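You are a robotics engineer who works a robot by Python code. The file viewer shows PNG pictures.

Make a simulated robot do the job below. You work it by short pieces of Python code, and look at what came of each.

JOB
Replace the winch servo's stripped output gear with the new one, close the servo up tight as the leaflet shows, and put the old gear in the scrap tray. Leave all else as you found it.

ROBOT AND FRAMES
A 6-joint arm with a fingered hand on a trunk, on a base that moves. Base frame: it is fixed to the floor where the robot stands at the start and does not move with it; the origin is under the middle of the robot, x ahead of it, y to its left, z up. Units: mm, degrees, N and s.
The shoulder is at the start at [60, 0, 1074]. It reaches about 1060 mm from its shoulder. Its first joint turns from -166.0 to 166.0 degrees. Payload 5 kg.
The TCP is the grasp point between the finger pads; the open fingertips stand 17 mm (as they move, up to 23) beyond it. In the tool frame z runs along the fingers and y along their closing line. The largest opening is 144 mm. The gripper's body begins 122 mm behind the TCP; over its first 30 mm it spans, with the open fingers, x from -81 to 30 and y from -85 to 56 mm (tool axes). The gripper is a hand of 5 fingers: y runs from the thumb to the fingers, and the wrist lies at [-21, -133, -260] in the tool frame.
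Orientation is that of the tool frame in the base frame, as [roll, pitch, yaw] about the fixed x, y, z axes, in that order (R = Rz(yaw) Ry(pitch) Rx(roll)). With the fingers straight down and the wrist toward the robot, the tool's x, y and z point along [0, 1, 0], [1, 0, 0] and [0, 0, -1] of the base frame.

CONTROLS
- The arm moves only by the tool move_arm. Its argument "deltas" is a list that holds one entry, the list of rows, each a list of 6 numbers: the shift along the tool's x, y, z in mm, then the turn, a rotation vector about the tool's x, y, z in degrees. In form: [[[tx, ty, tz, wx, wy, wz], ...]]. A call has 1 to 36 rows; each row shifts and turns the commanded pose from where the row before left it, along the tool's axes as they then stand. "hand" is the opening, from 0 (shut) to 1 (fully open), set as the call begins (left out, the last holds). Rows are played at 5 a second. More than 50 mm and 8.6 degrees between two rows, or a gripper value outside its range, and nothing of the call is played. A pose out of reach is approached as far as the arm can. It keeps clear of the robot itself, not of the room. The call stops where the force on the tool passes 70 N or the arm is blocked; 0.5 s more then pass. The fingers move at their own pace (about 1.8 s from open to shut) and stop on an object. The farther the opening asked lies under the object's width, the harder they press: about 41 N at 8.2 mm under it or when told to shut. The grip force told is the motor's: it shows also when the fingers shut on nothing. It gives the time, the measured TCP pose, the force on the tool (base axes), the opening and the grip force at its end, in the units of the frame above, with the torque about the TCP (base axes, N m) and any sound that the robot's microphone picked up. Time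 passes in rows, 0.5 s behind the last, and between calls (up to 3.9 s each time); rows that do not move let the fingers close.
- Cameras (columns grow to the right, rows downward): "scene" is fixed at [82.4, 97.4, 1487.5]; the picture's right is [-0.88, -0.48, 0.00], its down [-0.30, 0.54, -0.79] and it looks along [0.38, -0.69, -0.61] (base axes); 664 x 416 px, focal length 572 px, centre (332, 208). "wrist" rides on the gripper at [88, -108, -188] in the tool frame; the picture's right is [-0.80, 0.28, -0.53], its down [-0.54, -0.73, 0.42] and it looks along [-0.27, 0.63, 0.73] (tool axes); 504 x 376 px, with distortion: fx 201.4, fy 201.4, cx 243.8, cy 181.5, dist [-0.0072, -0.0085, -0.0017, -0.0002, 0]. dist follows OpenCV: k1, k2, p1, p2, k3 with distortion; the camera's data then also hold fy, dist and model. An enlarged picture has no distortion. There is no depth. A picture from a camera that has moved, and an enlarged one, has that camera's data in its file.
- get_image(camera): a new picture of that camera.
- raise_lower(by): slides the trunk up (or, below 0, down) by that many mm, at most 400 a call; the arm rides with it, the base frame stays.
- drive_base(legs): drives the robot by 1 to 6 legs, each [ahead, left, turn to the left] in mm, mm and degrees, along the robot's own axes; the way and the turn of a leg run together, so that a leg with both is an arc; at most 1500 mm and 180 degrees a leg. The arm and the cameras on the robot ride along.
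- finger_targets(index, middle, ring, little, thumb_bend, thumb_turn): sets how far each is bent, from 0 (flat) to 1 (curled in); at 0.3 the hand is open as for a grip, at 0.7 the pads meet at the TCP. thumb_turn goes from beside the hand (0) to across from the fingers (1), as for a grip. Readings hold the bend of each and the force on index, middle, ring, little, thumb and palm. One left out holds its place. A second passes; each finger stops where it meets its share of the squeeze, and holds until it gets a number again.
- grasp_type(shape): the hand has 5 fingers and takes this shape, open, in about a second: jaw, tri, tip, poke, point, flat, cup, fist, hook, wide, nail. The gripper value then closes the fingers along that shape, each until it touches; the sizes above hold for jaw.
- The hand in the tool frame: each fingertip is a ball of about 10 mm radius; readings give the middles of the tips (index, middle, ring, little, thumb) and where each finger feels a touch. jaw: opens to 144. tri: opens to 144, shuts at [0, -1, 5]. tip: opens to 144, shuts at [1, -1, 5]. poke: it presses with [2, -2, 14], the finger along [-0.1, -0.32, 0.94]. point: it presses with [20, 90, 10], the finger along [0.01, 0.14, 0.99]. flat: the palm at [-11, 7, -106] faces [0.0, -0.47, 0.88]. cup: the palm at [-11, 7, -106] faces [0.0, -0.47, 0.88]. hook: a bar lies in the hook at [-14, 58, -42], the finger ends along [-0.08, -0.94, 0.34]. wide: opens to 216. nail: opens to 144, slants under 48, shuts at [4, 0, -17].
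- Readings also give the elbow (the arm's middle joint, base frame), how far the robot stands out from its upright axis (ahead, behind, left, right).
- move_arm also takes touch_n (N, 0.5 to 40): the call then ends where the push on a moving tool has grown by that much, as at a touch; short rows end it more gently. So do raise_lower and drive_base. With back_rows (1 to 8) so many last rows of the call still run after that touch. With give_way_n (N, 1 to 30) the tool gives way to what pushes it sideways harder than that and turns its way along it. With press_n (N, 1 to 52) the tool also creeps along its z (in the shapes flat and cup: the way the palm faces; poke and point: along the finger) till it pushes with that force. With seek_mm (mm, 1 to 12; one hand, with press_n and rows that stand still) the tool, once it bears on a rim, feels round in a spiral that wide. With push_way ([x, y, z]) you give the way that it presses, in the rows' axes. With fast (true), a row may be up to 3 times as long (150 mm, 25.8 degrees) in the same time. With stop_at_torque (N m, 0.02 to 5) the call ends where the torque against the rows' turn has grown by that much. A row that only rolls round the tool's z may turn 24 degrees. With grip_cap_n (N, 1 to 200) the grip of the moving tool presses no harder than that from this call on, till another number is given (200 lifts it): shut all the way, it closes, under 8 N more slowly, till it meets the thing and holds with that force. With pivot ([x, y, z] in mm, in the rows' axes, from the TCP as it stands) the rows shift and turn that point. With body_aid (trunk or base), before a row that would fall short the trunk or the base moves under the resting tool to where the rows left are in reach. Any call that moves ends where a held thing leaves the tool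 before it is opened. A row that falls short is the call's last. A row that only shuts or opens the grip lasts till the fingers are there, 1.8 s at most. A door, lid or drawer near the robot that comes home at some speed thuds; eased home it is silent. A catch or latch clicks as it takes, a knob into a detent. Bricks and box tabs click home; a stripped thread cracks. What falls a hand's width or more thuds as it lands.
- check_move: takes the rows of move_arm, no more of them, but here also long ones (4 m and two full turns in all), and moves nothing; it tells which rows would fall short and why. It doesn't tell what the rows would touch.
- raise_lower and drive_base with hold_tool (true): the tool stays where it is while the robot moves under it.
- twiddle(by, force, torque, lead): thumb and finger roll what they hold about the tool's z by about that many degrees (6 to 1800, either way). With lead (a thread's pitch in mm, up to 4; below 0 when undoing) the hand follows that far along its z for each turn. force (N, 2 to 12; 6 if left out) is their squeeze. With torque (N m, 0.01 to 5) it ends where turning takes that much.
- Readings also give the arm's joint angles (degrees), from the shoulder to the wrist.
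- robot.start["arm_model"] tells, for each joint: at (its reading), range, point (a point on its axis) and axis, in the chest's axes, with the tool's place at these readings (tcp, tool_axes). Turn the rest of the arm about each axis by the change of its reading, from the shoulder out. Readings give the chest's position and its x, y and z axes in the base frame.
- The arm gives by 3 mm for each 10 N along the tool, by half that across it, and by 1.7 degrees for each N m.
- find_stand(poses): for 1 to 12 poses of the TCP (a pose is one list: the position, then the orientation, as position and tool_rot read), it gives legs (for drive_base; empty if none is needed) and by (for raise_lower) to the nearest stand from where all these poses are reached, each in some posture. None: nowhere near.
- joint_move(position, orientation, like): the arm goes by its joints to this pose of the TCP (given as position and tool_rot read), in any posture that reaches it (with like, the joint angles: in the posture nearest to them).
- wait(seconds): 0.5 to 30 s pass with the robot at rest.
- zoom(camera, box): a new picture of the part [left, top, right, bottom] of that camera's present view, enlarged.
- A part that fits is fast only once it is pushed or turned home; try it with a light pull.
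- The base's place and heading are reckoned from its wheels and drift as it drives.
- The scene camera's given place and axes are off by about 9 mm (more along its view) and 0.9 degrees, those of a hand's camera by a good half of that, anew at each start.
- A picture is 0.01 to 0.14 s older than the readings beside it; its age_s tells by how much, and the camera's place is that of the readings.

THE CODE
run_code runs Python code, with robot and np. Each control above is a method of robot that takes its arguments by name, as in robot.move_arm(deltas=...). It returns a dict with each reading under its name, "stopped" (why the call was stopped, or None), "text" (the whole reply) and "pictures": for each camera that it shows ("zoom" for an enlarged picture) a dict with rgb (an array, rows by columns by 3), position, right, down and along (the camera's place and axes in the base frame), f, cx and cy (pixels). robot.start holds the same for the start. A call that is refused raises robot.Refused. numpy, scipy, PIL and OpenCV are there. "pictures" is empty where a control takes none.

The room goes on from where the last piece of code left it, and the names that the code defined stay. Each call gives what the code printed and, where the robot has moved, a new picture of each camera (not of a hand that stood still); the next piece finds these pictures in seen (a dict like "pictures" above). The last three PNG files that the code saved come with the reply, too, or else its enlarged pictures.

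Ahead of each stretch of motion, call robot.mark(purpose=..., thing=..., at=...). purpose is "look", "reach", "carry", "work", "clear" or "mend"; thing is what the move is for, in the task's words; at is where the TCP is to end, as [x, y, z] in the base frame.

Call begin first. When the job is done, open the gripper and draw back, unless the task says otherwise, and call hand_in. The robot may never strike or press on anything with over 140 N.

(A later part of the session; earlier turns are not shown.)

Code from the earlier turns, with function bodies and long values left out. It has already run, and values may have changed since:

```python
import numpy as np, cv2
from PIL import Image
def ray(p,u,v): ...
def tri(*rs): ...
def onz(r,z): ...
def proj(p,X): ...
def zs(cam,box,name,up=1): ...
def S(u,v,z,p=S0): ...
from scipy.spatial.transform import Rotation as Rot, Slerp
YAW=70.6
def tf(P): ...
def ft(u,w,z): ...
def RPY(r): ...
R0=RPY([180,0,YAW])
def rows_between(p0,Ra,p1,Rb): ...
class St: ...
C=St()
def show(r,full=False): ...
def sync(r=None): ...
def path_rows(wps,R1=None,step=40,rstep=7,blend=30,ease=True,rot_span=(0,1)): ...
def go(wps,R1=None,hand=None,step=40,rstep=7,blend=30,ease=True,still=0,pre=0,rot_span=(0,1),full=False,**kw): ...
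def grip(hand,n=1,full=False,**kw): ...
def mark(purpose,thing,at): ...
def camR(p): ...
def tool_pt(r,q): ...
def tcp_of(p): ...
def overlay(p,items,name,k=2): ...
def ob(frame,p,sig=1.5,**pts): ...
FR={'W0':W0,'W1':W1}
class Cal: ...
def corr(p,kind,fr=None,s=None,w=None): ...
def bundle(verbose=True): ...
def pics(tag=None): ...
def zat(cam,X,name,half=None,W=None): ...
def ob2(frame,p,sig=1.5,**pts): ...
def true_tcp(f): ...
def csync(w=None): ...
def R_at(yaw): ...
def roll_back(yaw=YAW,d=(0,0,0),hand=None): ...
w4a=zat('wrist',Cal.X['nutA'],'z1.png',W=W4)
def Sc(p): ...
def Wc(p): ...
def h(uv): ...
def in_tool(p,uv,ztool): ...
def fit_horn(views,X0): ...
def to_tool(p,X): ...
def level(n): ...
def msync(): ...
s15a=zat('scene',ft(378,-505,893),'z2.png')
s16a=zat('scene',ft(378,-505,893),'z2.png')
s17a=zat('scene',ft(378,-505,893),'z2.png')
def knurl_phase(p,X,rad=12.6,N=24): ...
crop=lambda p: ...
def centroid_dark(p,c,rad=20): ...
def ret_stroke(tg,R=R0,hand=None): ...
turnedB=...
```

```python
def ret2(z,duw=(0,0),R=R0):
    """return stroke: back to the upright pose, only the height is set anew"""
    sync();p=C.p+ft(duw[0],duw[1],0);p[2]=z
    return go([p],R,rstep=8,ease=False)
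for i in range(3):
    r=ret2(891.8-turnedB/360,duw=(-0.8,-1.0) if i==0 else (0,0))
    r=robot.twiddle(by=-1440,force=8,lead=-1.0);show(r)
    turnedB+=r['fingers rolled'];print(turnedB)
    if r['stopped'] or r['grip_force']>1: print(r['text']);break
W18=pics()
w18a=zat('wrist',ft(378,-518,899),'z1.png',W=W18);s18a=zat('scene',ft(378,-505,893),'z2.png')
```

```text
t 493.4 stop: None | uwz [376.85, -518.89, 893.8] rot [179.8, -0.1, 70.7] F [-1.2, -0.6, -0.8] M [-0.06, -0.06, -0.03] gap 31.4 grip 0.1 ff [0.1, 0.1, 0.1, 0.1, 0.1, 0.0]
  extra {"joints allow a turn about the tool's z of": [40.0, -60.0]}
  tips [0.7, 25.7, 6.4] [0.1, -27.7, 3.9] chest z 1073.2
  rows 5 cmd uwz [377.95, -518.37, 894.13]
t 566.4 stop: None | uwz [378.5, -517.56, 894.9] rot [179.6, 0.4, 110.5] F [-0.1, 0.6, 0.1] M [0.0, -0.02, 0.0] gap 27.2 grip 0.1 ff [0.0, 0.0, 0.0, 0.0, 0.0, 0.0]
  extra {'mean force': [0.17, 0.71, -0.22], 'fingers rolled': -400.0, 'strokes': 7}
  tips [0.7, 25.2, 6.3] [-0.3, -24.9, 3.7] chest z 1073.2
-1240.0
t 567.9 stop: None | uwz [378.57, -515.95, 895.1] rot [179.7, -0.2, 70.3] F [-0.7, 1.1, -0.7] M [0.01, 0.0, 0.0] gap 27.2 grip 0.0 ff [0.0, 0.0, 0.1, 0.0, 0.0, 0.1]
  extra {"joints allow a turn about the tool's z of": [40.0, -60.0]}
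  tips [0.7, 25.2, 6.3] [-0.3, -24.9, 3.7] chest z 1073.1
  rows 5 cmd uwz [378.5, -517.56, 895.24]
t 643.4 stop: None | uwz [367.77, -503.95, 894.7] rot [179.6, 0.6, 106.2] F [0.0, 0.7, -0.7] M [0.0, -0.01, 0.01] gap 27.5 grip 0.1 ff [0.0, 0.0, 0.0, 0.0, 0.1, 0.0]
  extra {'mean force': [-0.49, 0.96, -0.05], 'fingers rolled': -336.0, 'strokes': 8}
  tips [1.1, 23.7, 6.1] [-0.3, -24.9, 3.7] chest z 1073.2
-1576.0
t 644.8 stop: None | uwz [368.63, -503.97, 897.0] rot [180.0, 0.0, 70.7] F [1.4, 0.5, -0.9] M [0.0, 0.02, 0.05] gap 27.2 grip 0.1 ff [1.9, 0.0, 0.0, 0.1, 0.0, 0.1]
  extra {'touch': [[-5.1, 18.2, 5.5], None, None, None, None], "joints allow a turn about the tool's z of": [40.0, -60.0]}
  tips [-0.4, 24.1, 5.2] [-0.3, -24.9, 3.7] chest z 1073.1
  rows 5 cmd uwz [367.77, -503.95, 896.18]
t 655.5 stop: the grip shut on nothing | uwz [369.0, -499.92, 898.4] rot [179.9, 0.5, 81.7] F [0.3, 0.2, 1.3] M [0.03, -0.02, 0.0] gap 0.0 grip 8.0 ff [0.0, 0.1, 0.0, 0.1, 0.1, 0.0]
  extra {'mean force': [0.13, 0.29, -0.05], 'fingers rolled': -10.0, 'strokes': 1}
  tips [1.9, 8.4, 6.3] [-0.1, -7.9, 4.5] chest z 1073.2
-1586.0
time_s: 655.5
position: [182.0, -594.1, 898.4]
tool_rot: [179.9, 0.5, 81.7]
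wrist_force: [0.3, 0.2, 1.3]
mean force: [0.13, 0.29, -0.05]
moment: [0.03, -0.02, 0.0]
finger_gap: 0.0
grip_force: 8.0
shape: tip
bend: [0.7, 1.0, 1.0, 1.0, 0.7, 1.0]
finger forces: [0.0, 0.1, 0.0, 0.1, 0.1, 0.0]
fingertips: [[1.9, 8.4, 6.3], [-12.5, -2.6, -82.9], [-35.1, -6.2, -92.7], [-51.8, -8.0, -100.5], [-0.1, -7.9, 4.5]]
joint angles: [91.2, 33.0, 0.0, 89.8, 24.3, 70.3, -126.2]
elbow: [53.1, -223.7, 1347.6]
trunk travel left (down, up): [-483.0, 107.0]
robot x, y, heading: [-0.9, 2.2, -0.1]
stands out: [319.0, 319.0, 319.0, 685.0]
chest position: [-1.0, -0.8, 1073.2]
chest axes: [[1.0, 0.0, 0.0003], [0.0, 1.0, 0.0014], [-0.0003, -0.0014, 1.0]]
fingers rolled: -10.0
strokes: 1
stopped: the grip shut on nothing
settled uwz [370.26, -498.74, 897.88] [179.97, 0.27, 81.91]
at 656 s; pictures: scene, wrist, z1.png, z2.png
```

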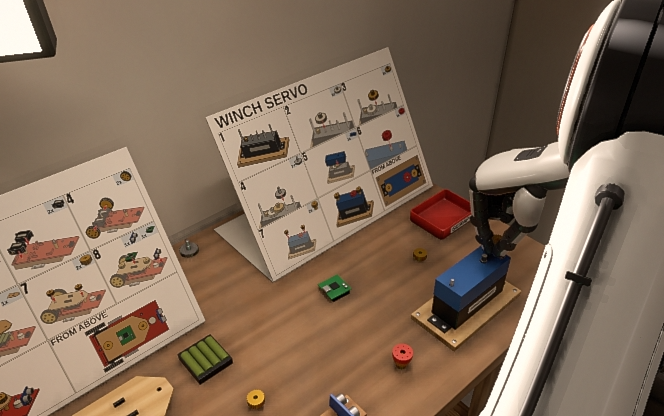

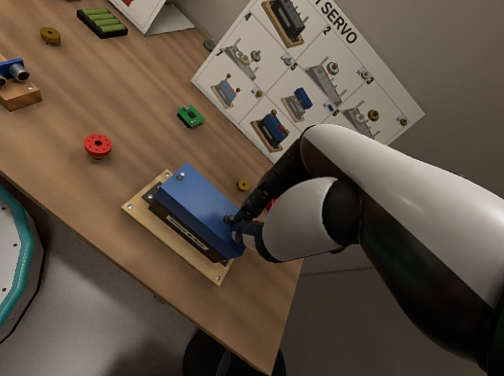

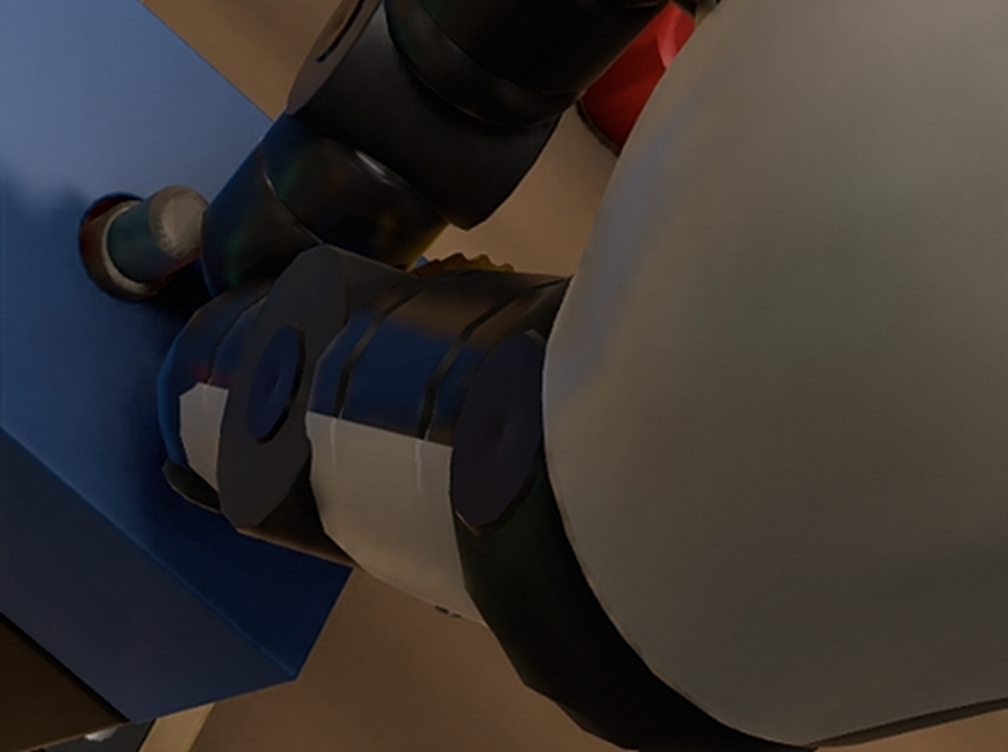

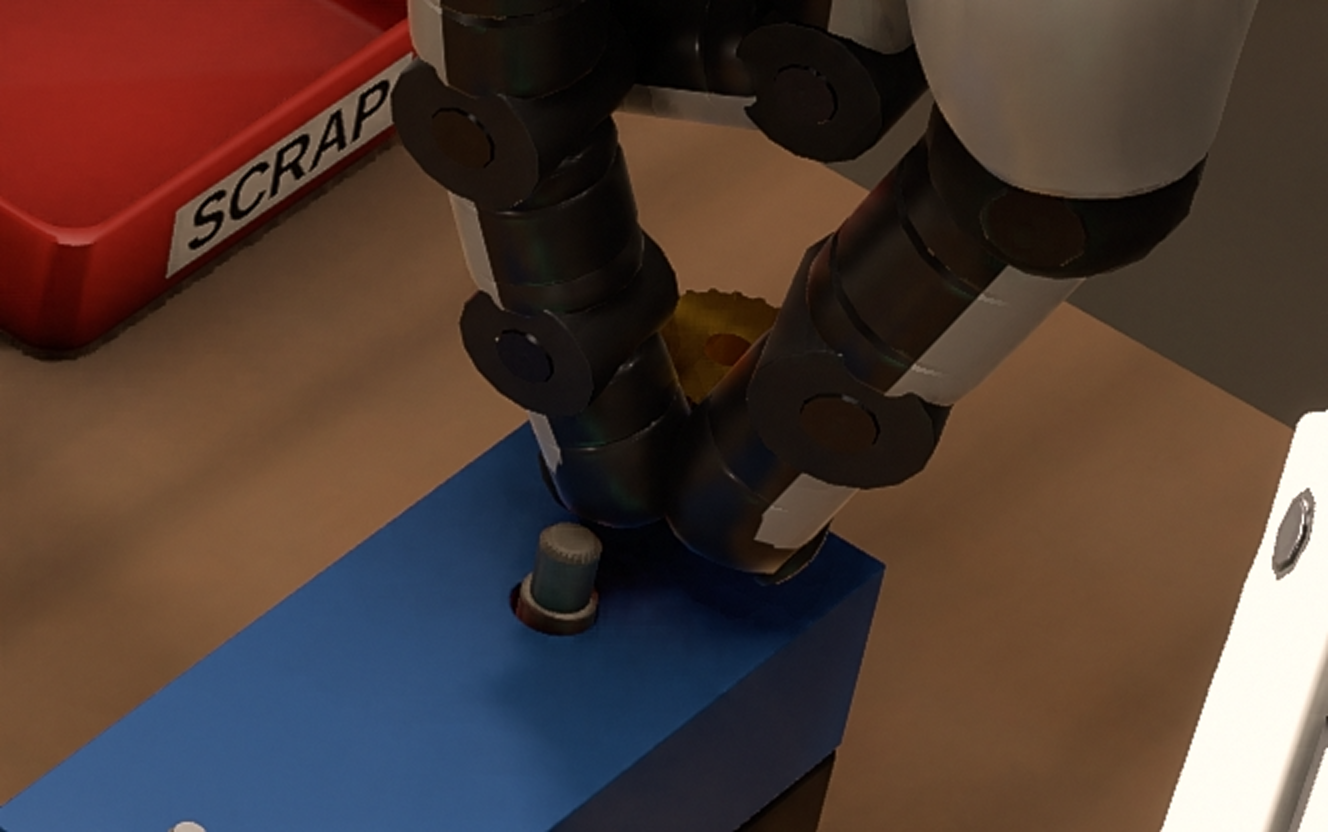

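```python
msync()
tg=ft(378.4,-519.6,896.5)
mark('mend','far thumb nut',tg)
r=go([tg],R0,hand=42/144,step=6,pre=3,still=1)
W19=pics()
w19a=zat('wrist',ft(378,-518,897),'z1.png',W=W19);s19a=zat('scene',ft(378,-505,893),'z2.png')
```

```text
t 658.8 stop: None | uwz [378.04, -519.85, 896.6] rot [-179.9, -0.3, 70.6] F [0.4, -0.4, -0.3] M [0.0, -0.01, -0.01] gap 40.6 grip 0.0 ff [0.0, 0.1, 0.0, 0.0, 0.0, 0.1]
  extra {"joints allow a turn about the tool's z of": [40.0, -60.0]}
  tips [0.4, 30.9, 5.8] [-0.3, -32.3, 4.4] chest z 1073.2
  rows 11 cmd uwz [378.4, -519.6, 896.5]
settled uwz [378.5, -519.03, 894.96] [-179.95, -0.35, 70.67]
at 659 s; pictures: scene, wrist, z1.png, z2.png
```

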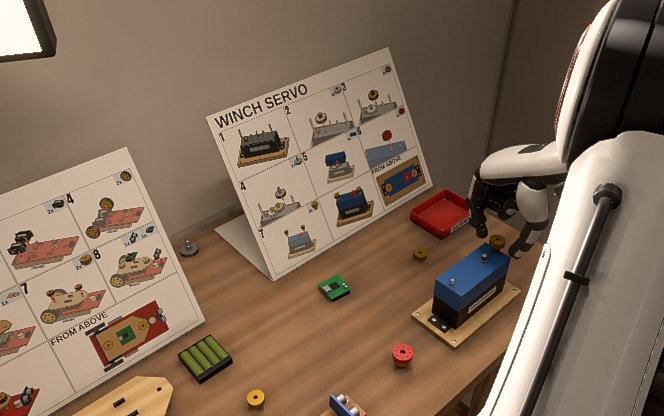

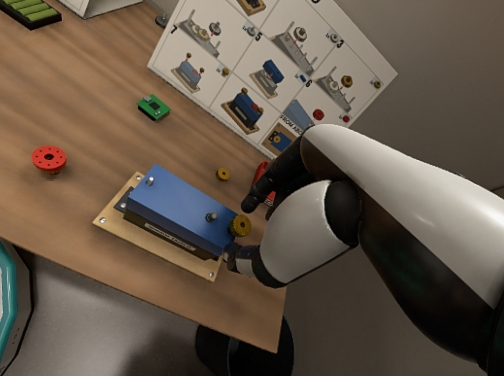

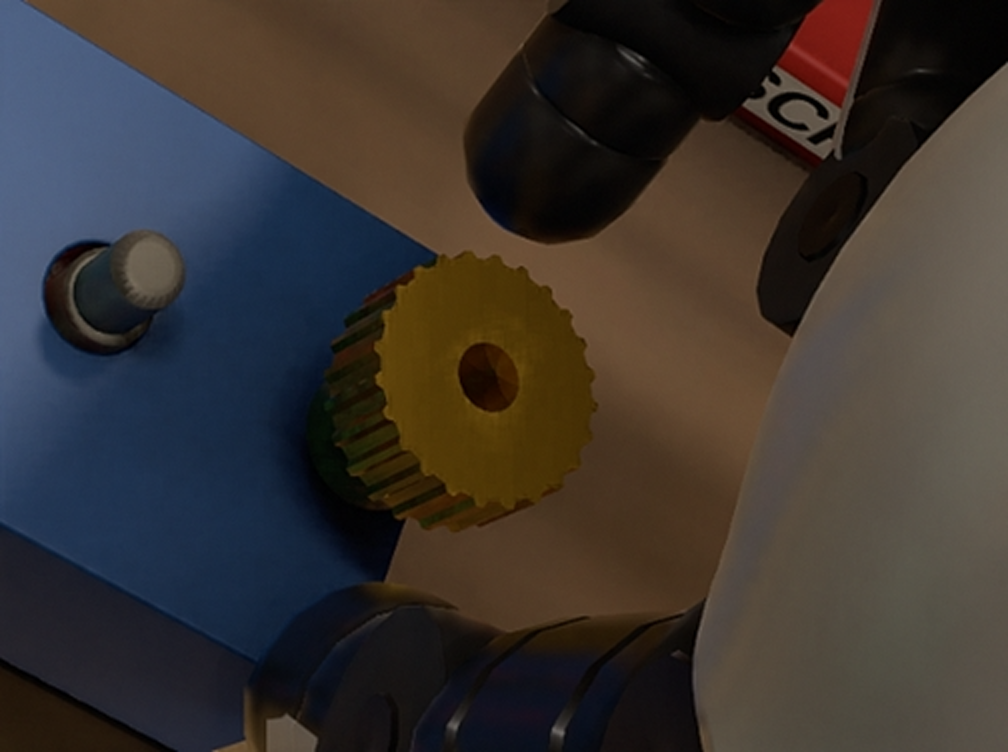

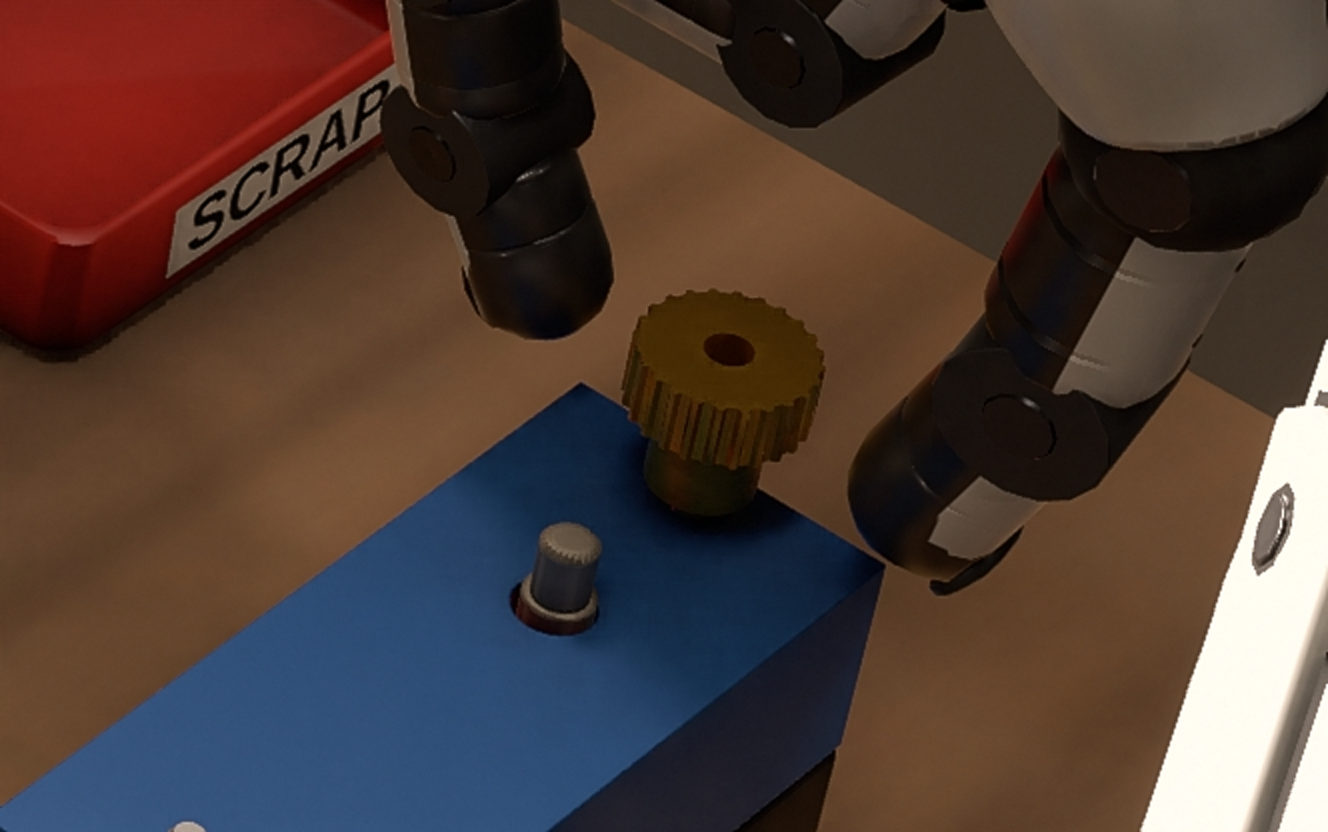

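```python
q=in_tool(w19a,h((489,377)),-1.2);print('nut in tool',q)
mark('work','far thumb nut',C.p+[0,0,4])
d=[q[0]-1.0,q[1]+0.5,0]
if np.hypot(d[0],d[1])>0.6: r=go([C.p+C.R.apply(d)],hand=32/144,ease=False)
r=robot.twiddle(by=-400,force=8,lead=-1.0);show(r)
W20=pics()
w20a=zat('wrist',ft(378,-518,899),'z1.png',W=W20);s20a=zat('scene',ft(378,-505,893),'z2.png')
```

```text
nut in tool [ 2.5 -1.  -1.2]
t 659.4 stop: None | uwz [376.37, -518.42, 895.3] rot [-179.9, -0.2, 70.6] F [-0.6, -0.7, 0.6] M [0.03, 0.03, 0.0] gap 36.7 grip 1.3 ff [0.1, 0.0, 0.1, 0.0, 0.1, 0.0]
  extra {"joints allow a turn about the tool's z of": [40.0, -60.0]}
  tips [1.2, 26.4, 4.9] [-0.7, -27.6, 4.5] chest z 1073.2
  rows 1 cmd uwz [377.95, -518.13, 896.5]
t 732.0 stop: None | uwz [373.43, -514.58, 897.8] rot [179.1, -0.7, 110.4] F [-0.1, -1.2, 0.1] M [-0.01, 0.02, 0.0] gap 26.0 grip 0.0 ff [0.0, 0.1, 0.0, 0.1, 0.0, 0.0]
  extra {'mean force': [-0.4, 0.59, -0.03], 'fingers rolled': -400.0, 'strokes': 7}
  tips [0.7, 24.0, 6.6] [0.3, -24.0, 4.7] chest z 1073.2
settled uwz [371.94, -515.09, 897.98] [179.16, -0.87, 110.6]
at 732 s; pictures: scene, wrist, z1.png, z2.png
```

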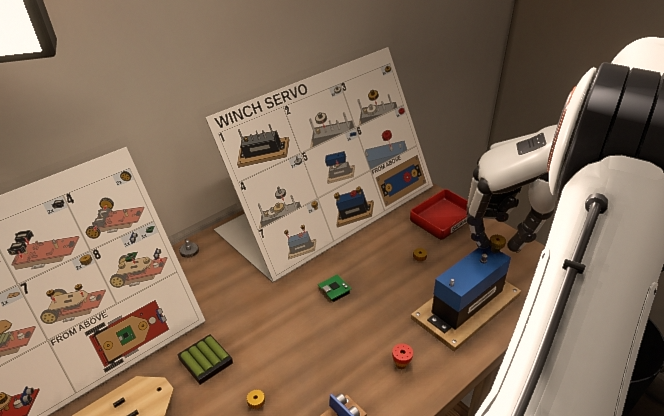

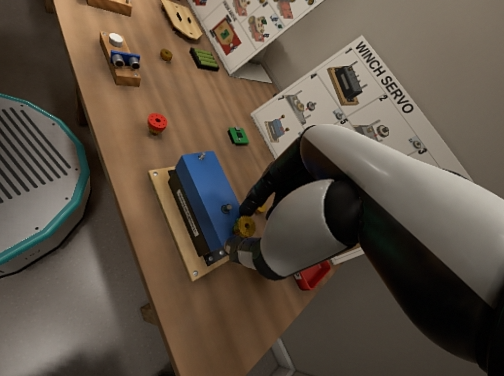

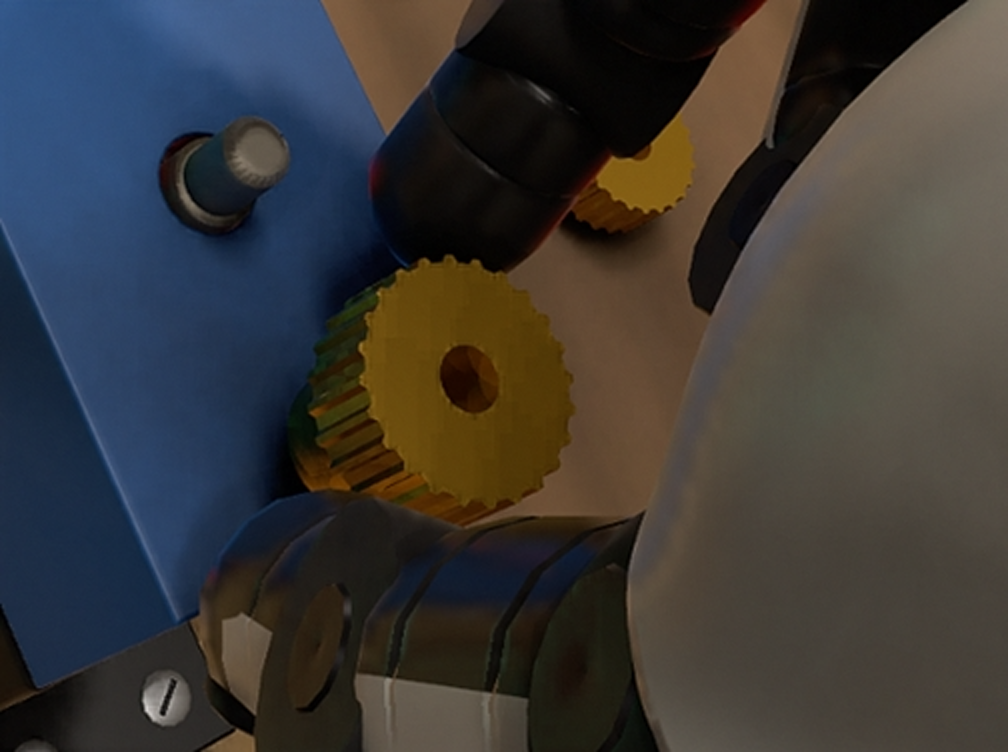

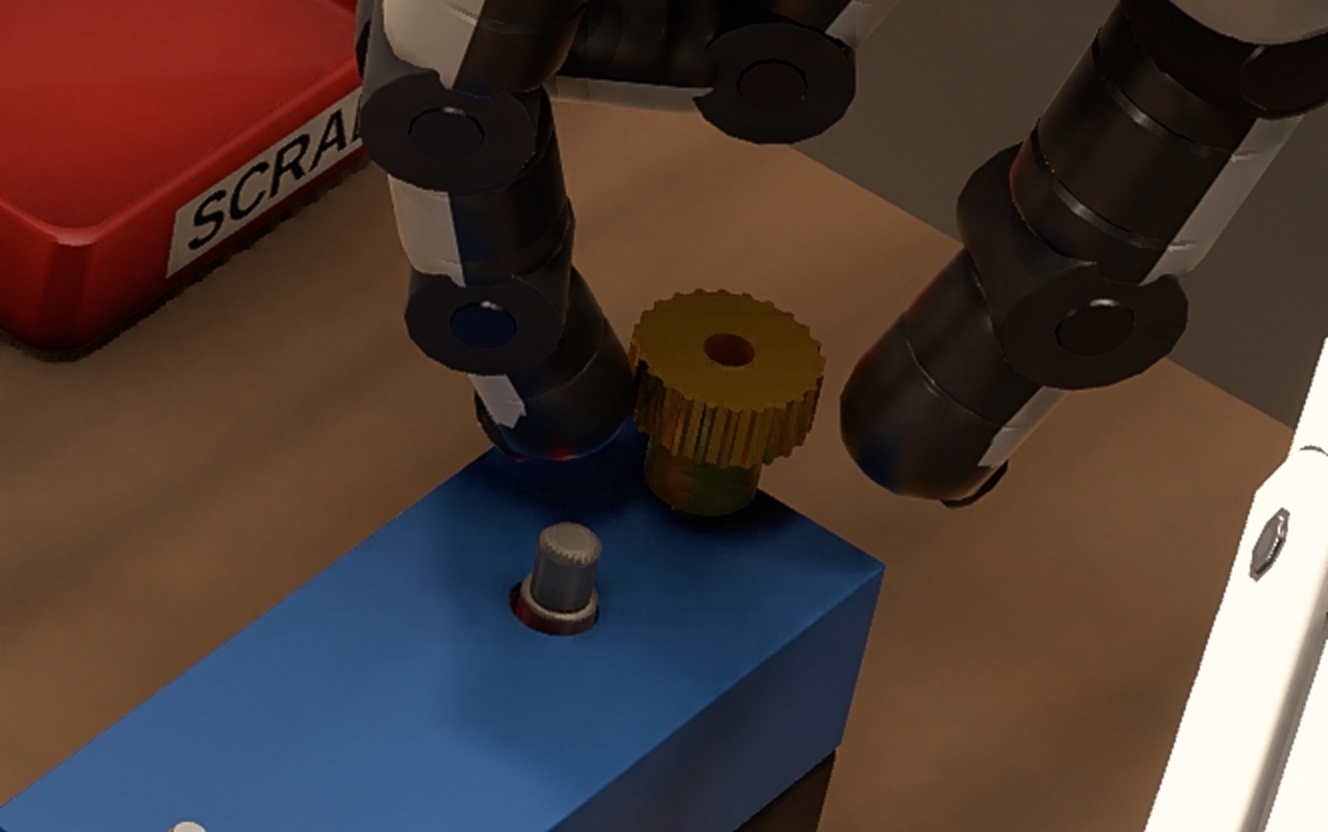

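```python
q=in_tool(w20a,h((469,379)),0.7);print('nut in tool',q,'| nut A when it came off',in_tool(w4a,h((549,343)),-1.8))
msync()
tg=C.p+C.R.apply([q[0]-1.0,q[1]+0.7,0]);tg[2]=896.8
mark('work','far thumb nut',tg+[0,0,15])
Ry=R_at(110.5)
r=go([tg],Ry,hand=33/144,step=4,ease=False,still=1)
r=grip(0,n=3,grip_cap_n=10)
W21=pics()
w21a=zat('wrist',ft(378,-518,899),'z1.png',W=W21)
r=go([C.p+[0,0,16]],step=1.5,ease=False,touch_n=6)
W22=pics()
w22a=zat('wrist',ft(378,-518,905),'z3.png',W=W22);s22a=zat('scene',ft(378,-505,893),'z2.png')
```

```text
nut in tool [-4.2  1.8  0.7] | nut A when it came off [ 0.2 -0.  -1.8]
t 733.1 stop: None | uwz [378.91, -519.33, 894.9] rot [179.7, 0.2, 110.5] F [1.3, 0.5, 0.4] M [0.01, -0.03, 0.02] gap 31.1 grip 0.0 ff [0.0, 0.0, 0.1, 0.1, 0.0, 0.1]
  extra {"joints allow a turn about the tool's z of": [80.0, -20.0]}
  tips [0.2, 25.9, 5.6] [0.1, -27.9, 4.4] chest z 1073.1
  rows 3 cmd uwz [377.95, -517.18, 896.8]
t 734.8 stop: None | uwz [378.54, -519.77, 895.0] rot [179.8, 0.2, 110.5] F [-1.5, -2.0, 0.4] M [-0.01, 0.07, 0.04] gap 20.7 grip 9.7 ff [8.0, 0.0, 0.0, 0.0, 10.0, 0.1]
  extra {'mean force': [-0.76, -0.42, 0.03], 'touch': [[0.3, 12.6, 4.8], None, None, None, [0.6, -12.0, 3.9]], "joints allow a turn about the tool's z of": [80.0, -20.0]}
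  tips [1.0, 19.8, 5.2] [0.1, -21.2, 4.0] chest z 1073.2
settled uwz [378.8, -517.45, 895.75] [179.76, 0.07, 110.53]
t 736.1 stop: stopped in row 4: the force on the tool changed by as much as was asked; the commanded pose now lies on the row's line, as far along as the tool got | uwz [378.4, -519.08, 897.4] rot [179.7, 0.2, 110.5] F [0.2, -0.6, 0.4] M [-0.04, 0.02, -0.02] gap 19.6 grip 10.1 ff [8.2, 0.0, 0.1, 0.1, 9.0, 0.0]
  extra {'touch': [[-0.1, 12.8, 4.4], None, None, None, [2.1, -11.5, 3.8]], "joints allow a turn about the tool's z of": [80.0, -20.0], 'stopped in row 4': "the force on the tool changed by as much as was asked; the commanded pose now lies on the row's line, as far along as the tool got"}
  tips [1.3, 20.1, 5.6] [1.1, -20.8, 4.3] chest z 1073.2
  rows 11 cmd uwz [378.4, -519.08, 897.4]
settled uwz [379.86, -518.39, 897.3] [179.71, -0.04, 110.56]
at 736 s; pictures: scene, wrist, z1.png, z3.png, z2.png
```

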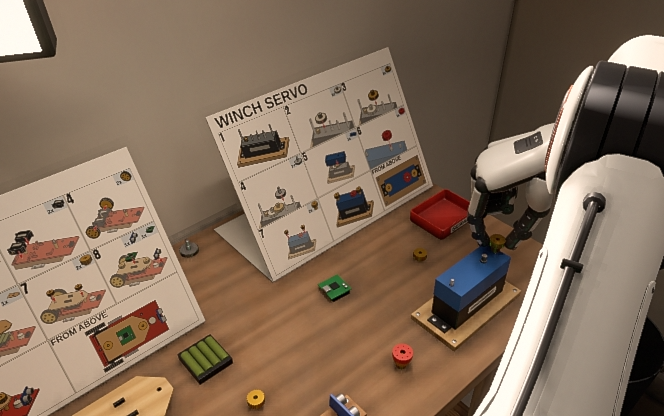

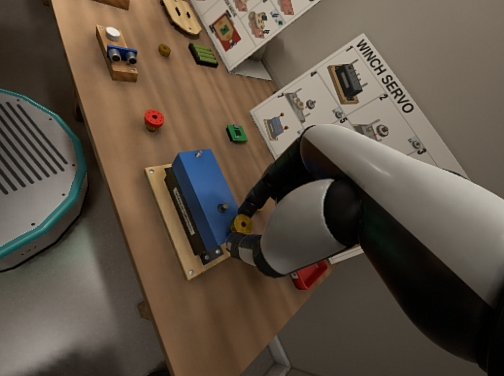

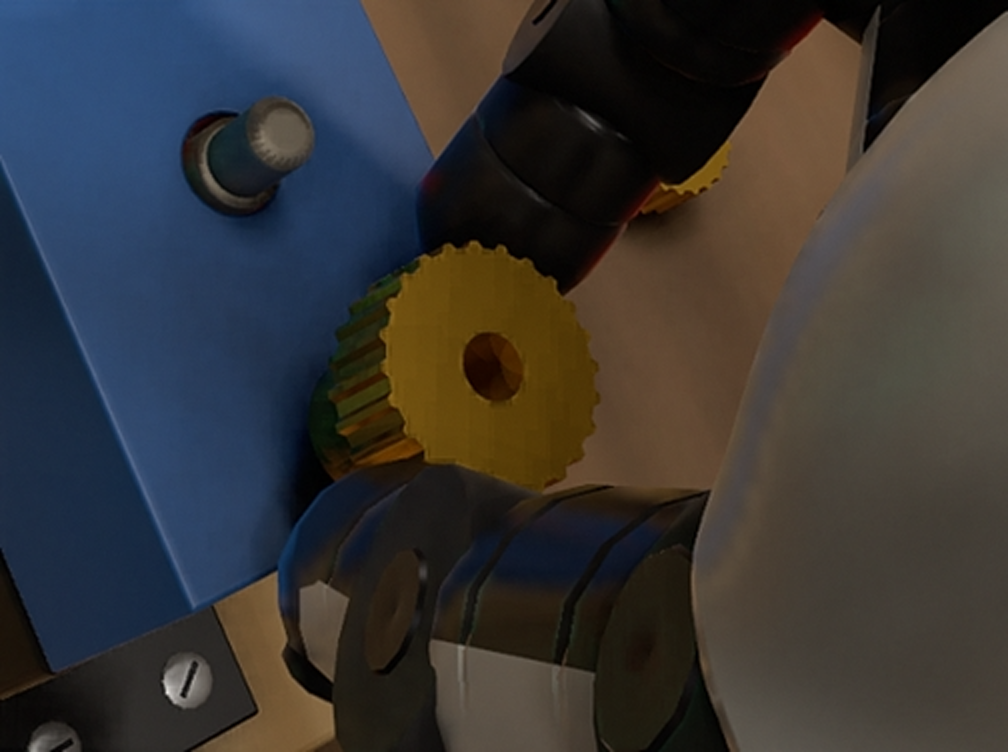

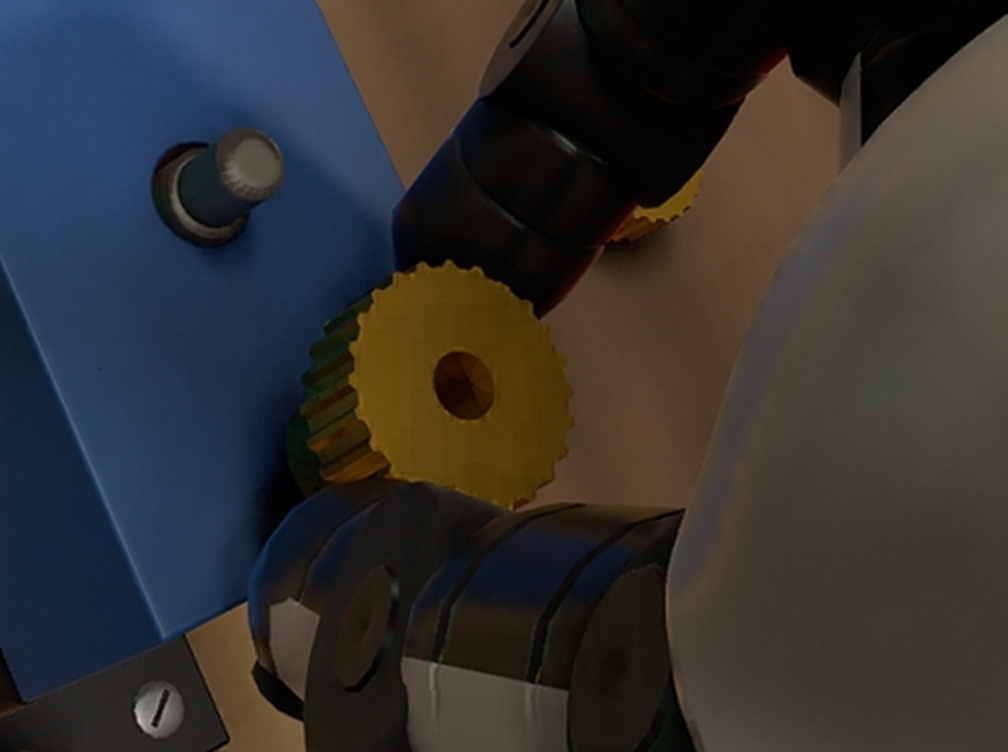

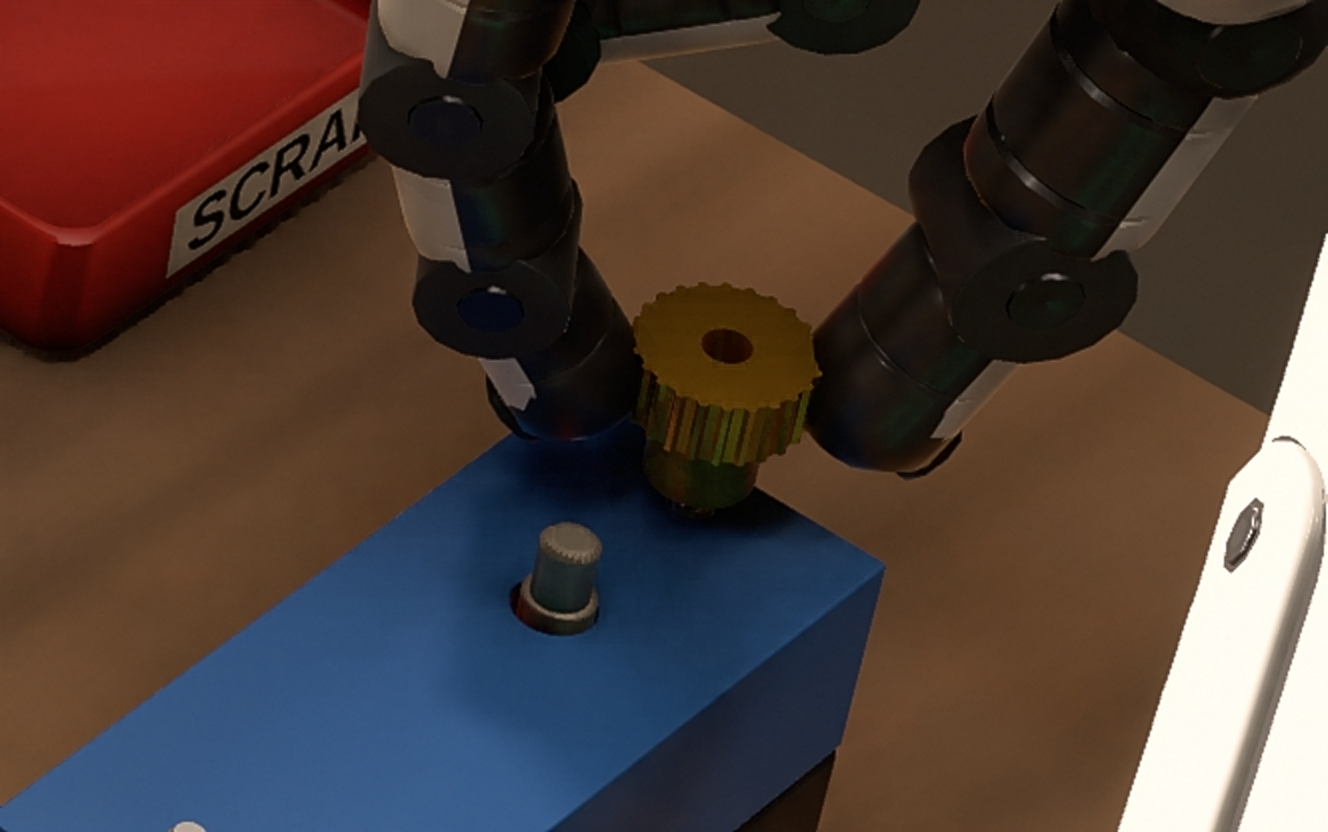

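```python
r=go([C.p+[0,0,14]],step=2,ease=False,touch_n=6)
W22=pics()
w22a=zat('wrist',ft(378,-518,905),'z1.png',W=W22);s22a=zat('scene',ft(378,-505,893),'z2.png')
```

```text
t 737.9 stop: None | uwz [376.44, -516.81, 910.0] rot [179.8, 0.2, 110.5] F [-0.1, 0.2, -0.3] M [0.01, 0.0, 0.0] gap 19.6 grip 10.1 ff [8.8, 0.0, 0.0, 0.0, 8.7, 0.1]
  extra {'touch': [[-0.1, 13.1, 5.5], None, None, None, [2.6, -12.1, 3.5]], "joints allow a turn about the tool's z of": [80.0, -20.0]}
  tips [1.3, 20.1, 5.6] [0.8, -19.6, 4.2] chest z 1073.2
  rows 7 cmd uwz [378.4, -519.08, 911.4]
settled uwz [379.32, -517.77, 910.37] [179.72, 0.09, 110.55]
at 738 s; pictures: scene, wrist, z1.png, z2.png
```

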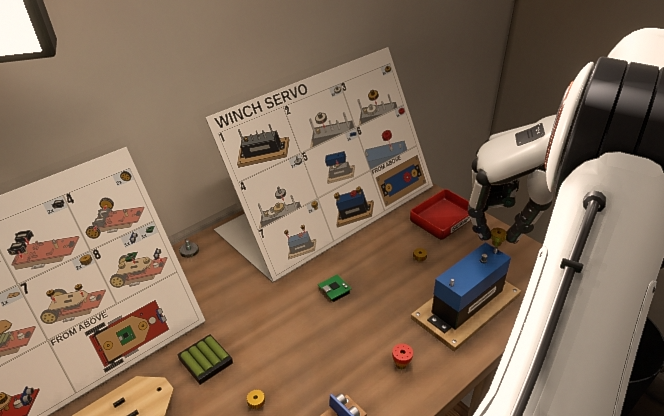

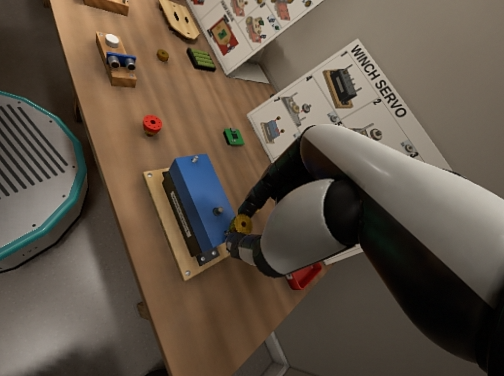

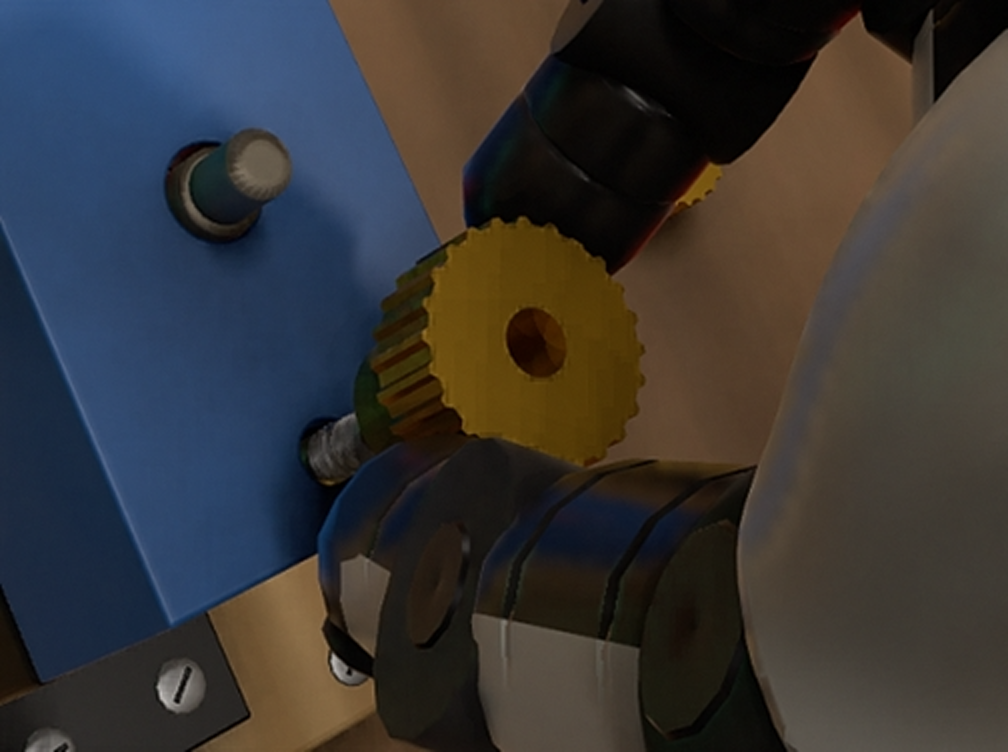

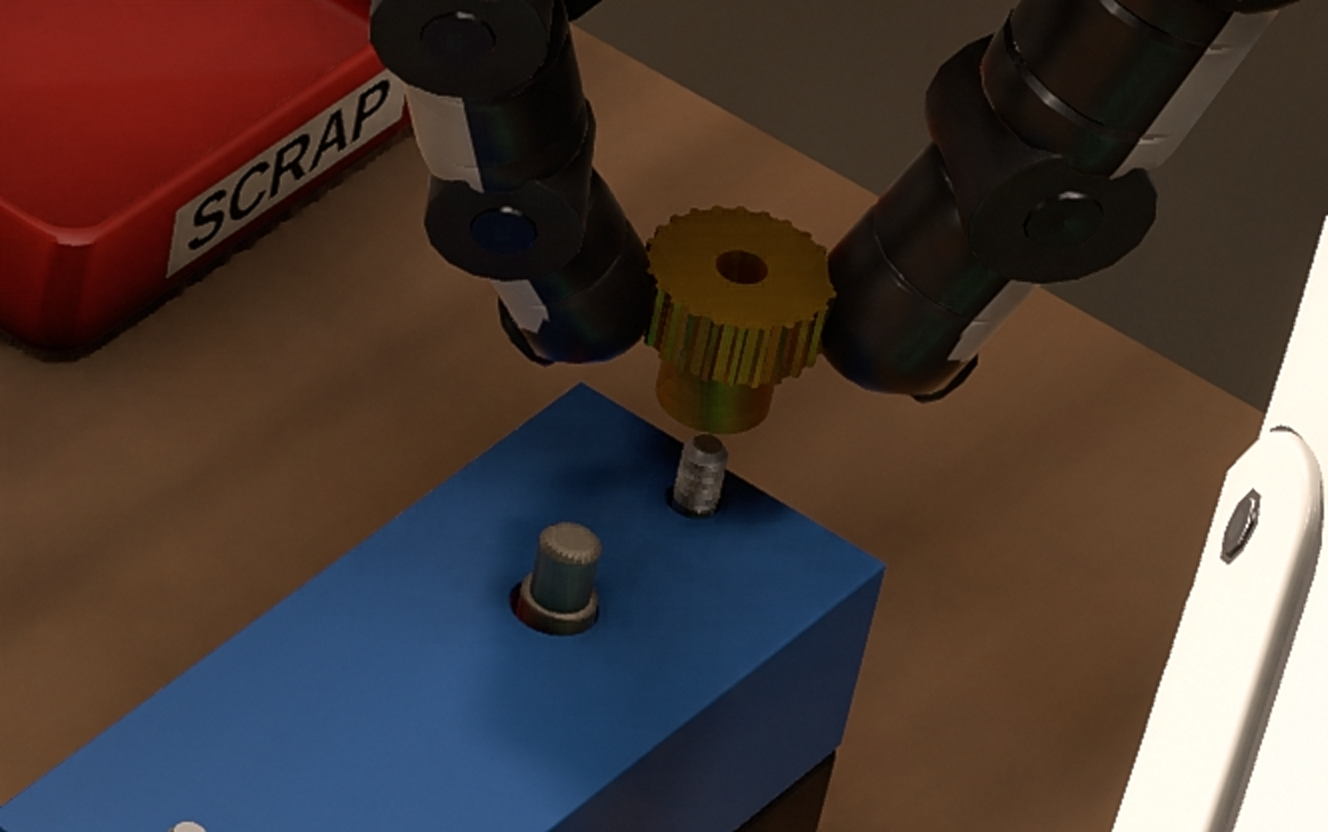

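```python
FR['W22']=W22
ob2('W22',w22a,sig=.7,lidFR=(170,623),lidlowFR=(38,683),tabR=(181,685))
ob2('S',s22a,sig=.7,studB=(706,444))
msync()
spotB=(460,-298)
Rn=Rot.from_rotvec([0,0,YAW-110.5],degrees=True)*C.R
mark('carry','far thumb nut',ft(*spotB,801))
p=tf(C.p)
r=go([ft(p[0]+8,p[1]+8,925),ft(*spotB,915),ft(*spotB,809)],Rn,step=30,blend=40,rot_span=(0.05,0.7))
r=go([ft(*spotB,795)],step=1.3,ease=False,touch_n=1.8)
s23a=zat('scene',ft(*spotB,800),'z2.png')
```

```text
t 741.3 stop: None | uwz [459.4, -299.62, 808.4] rot [-179.7, 0.3, 70.6] F [0.6, 0.8, -0.9] M [-0.02, 0.0, 0.06] gap 19.2 grip 9.7 ff [8.7, 0.0, 0.0, 0.0, 8.6, 0.0]
  extra {'touch': [[1.3, 12.9, 5.0], None, None, None, [1.8, -10.5, 3.9]], "joints allow a turn about the tool's z of": [20.0, -80.0]}
  tips [1.3, 20.1, 5.6] [2.3, -19.8, 4.2] chest z 1073.2
  rows 15 cmd uwz [460.0, -298.0, 809.0]
t 743.4 stop: stopped in row 8: the force on the tool changed by as much as was asked; the commanded pose now lies on the row's line, as far along as the tool got | uwz [459.28, -298.07, 801.5] rot [-179.9, 0.4, 70.6] F [-0.4, -0.7, 0.0] M [0.02, -0.02, 0.0] gap 21.7 grip 9.9 ff [9.2, 0.0, 0.1, 0.0, 9.6, 0.0]
  extra {'touch': [[0.8, 12.3, 4.4], None, None, None, [1.2, -11.7, 3.5]], "joints allow a turn about the tool's z of": [20.0, -80.0], 'stopped in row 8': "the force on the tool changed by as much as was asked; the commanded pose now lies on the row's line, as far along as the tool got"}
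  tips [1.3, 20.0, 5.4] [-0.1, -20.7, 3.9] chest z 1073.2
  rows 11 cmd uwz [459.28, -298.07, 801.5]
at 743 s; pictures: scene, wrist, z2.png
```

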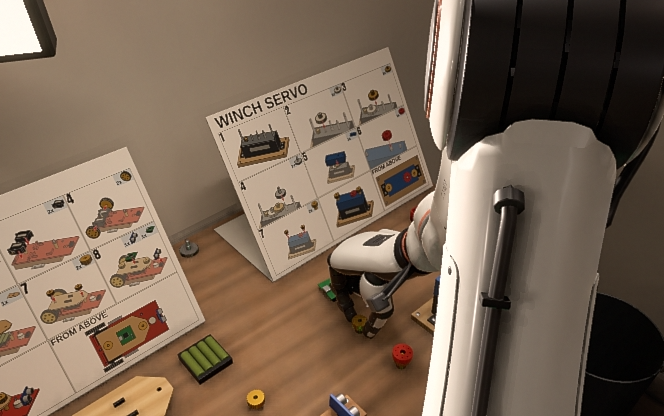

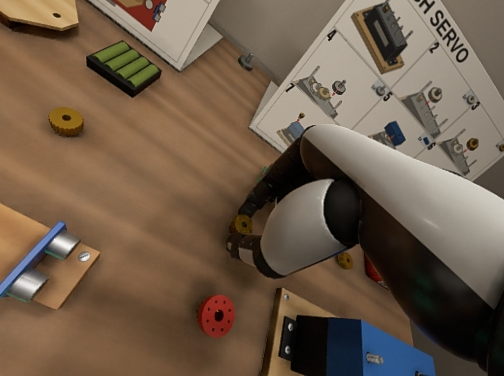

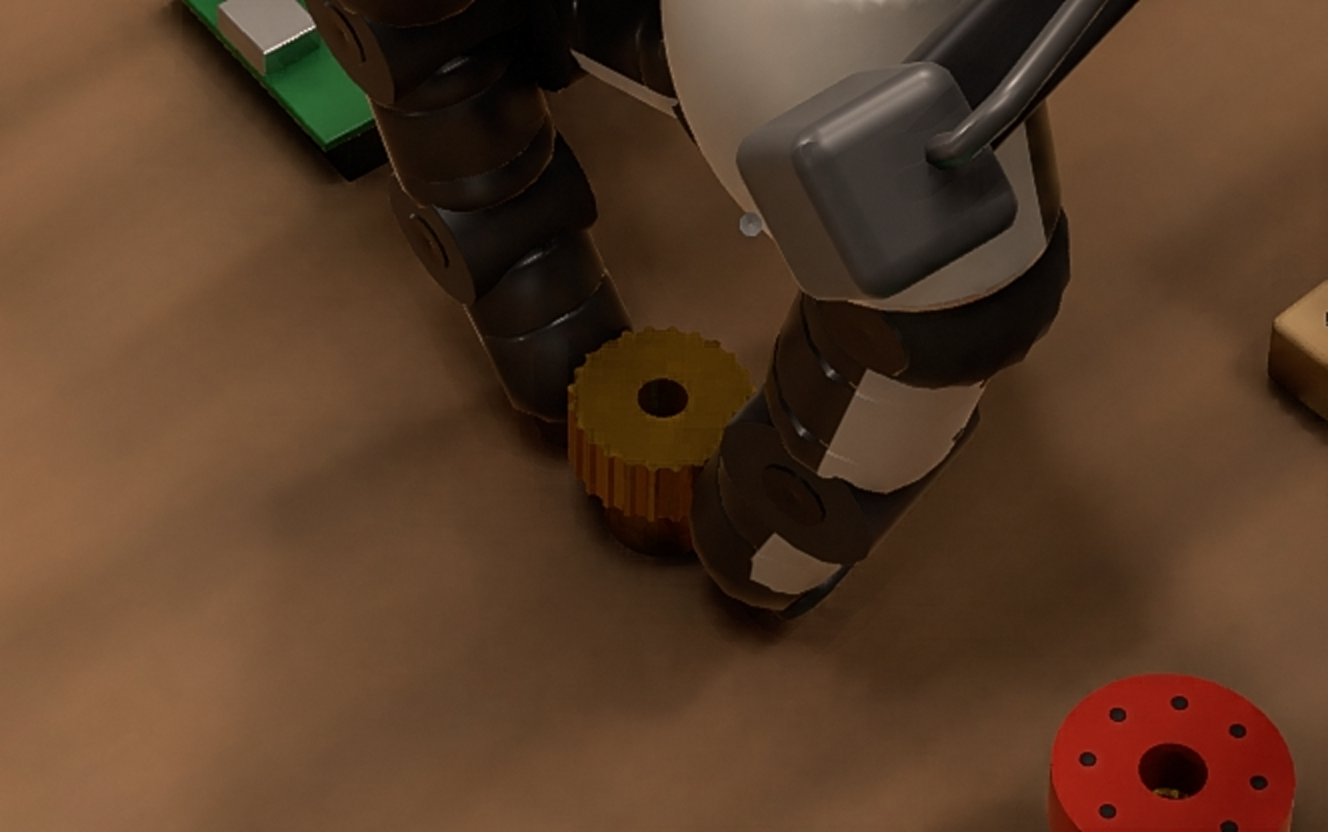

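```python
W23=pics('W23')
w23a=zat('wrist',Cal.X['gear'],'z3.png',W=W23)
msync()
mark('clear','far thumb nut',C.p+[0,0,30])
r=grip(42/144,n=2)
tg=ft(378,-462,915)
mark('reach','blue cover',tg)
p=tf(C.p)
r=go([ft(p[0],p[1],925),tg],R0,step=32,blend=45,rot_span=(0.2,0.8))
r=robot.grasp_type(shape='tri');show(r,True)
s24b=zat('scene',ft(*spotB,800),'z2.png')
W24=pics('W24')
w24a=zat('wrist',ft(378,-500,875),'z1.png',W=W24)
```

```text
settled uwz [459.86, -299.04, 800.93] [-179.97, 0.19, 70.74]
t 745.1 stop: None | uwz [459.38, -298.03, 801.4] rot [-179.9, 0.4, 70.6] F [-0.2, -0.4, -0.2] M [0.0, -0.02, -0.03] gap 42.9 grip 0.0 ff [0.1, 0.0, 0.0, 0.0, 0.0, 0.1]
  extra {'mean force': [-0.15, -0.05, 0.12], "joints allow a turn about the tool's z of": [20.0, -80.0]}
  tips [0.2, 31.5, 4.6] [-0.3, -32.4, 4.3] chest z 1073.2
t 748.2 stop: None | uwz [378.14, -462.03, 915.2] rot [179.8, -0.2, 70.7] F [0.9, 0.1, 0.1] M [-0.01, 0.02, 0.01] gap 42.9 grip 0.1 ff [0.0, 0.1, 0.0, 0.0, 0.0, 0.0]
  extra {"joints allow a turn about the tool's z of": [40.0, -60.0]}
  tips [0.2, 31.5, 4.6] [-0.3, -32.4, 4.3] chest z 1073.2
  rows 13 cmd uwz [378.0, -462.0, 915.0]
t 749.1 stop: None | uwz [377.67, -462.2, 915.3] rot [179.8, -0.2, 70.7] F [0.0, -0.5, 0.3] M [0.01, 0.0, -0.04] gap 135.5 grip 0.0 ff [0.0, 0.0, 0.0, 0.1, 0.1, 0.0]
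  tips [12.2, 77.2, 6.0] [-0.2, -81.8, 2.8] chest z 1073.2
time_s: 749.1
position: [202.7, -561.4, 915.3]
tool_rot: [179.8, -0.2, 70.7]
wrist_force: [0.0, -0.5, 0.3]
moment: [0.01, 0.0, -0.04]
finger_gap: 135.5
grip_force: 0.0
shape: tri
bend: [0.32, 0.33, 0.95, 0.96, 0.32, 0.99]
finger forces: [0.0, 0.0, 0.0, 0.1, 0.1, 0.0]
fingertips: [[12.2, 77.2, 6.0], [-12.6, 76.1, 6.1], [-35.5, -10.7, -78.5], [-51.0, -11.4, -88.6], [-0.2, -81.8, 2.8]]
joint angles: [89.0, 23.9, 0.0, 101.5, 31.1, 59.3, -115.0]
elbow: [62.9, -179.6, 1379.8]
trunk travel left (down, up): [-483.0, 107.0]
robot x, y, heading: [-0.9, 2.2, -0.1]
stands out: [319.0, 319.0, 319.0, 656.0]
chest position: [-0.9, -0.6, 1073.2]
chest axes: [[1.0, 0.0, 0.0002], [0.0, 1.0, 0.0012], [-0.0002, -0.0012, 1.0]]
settled uwz [377.81, -462.63, 914.77] [179.99, -0.23, 70.73]
at 750 s; pictures: scene, wrist, z3.png, z2.png, z1.png
```

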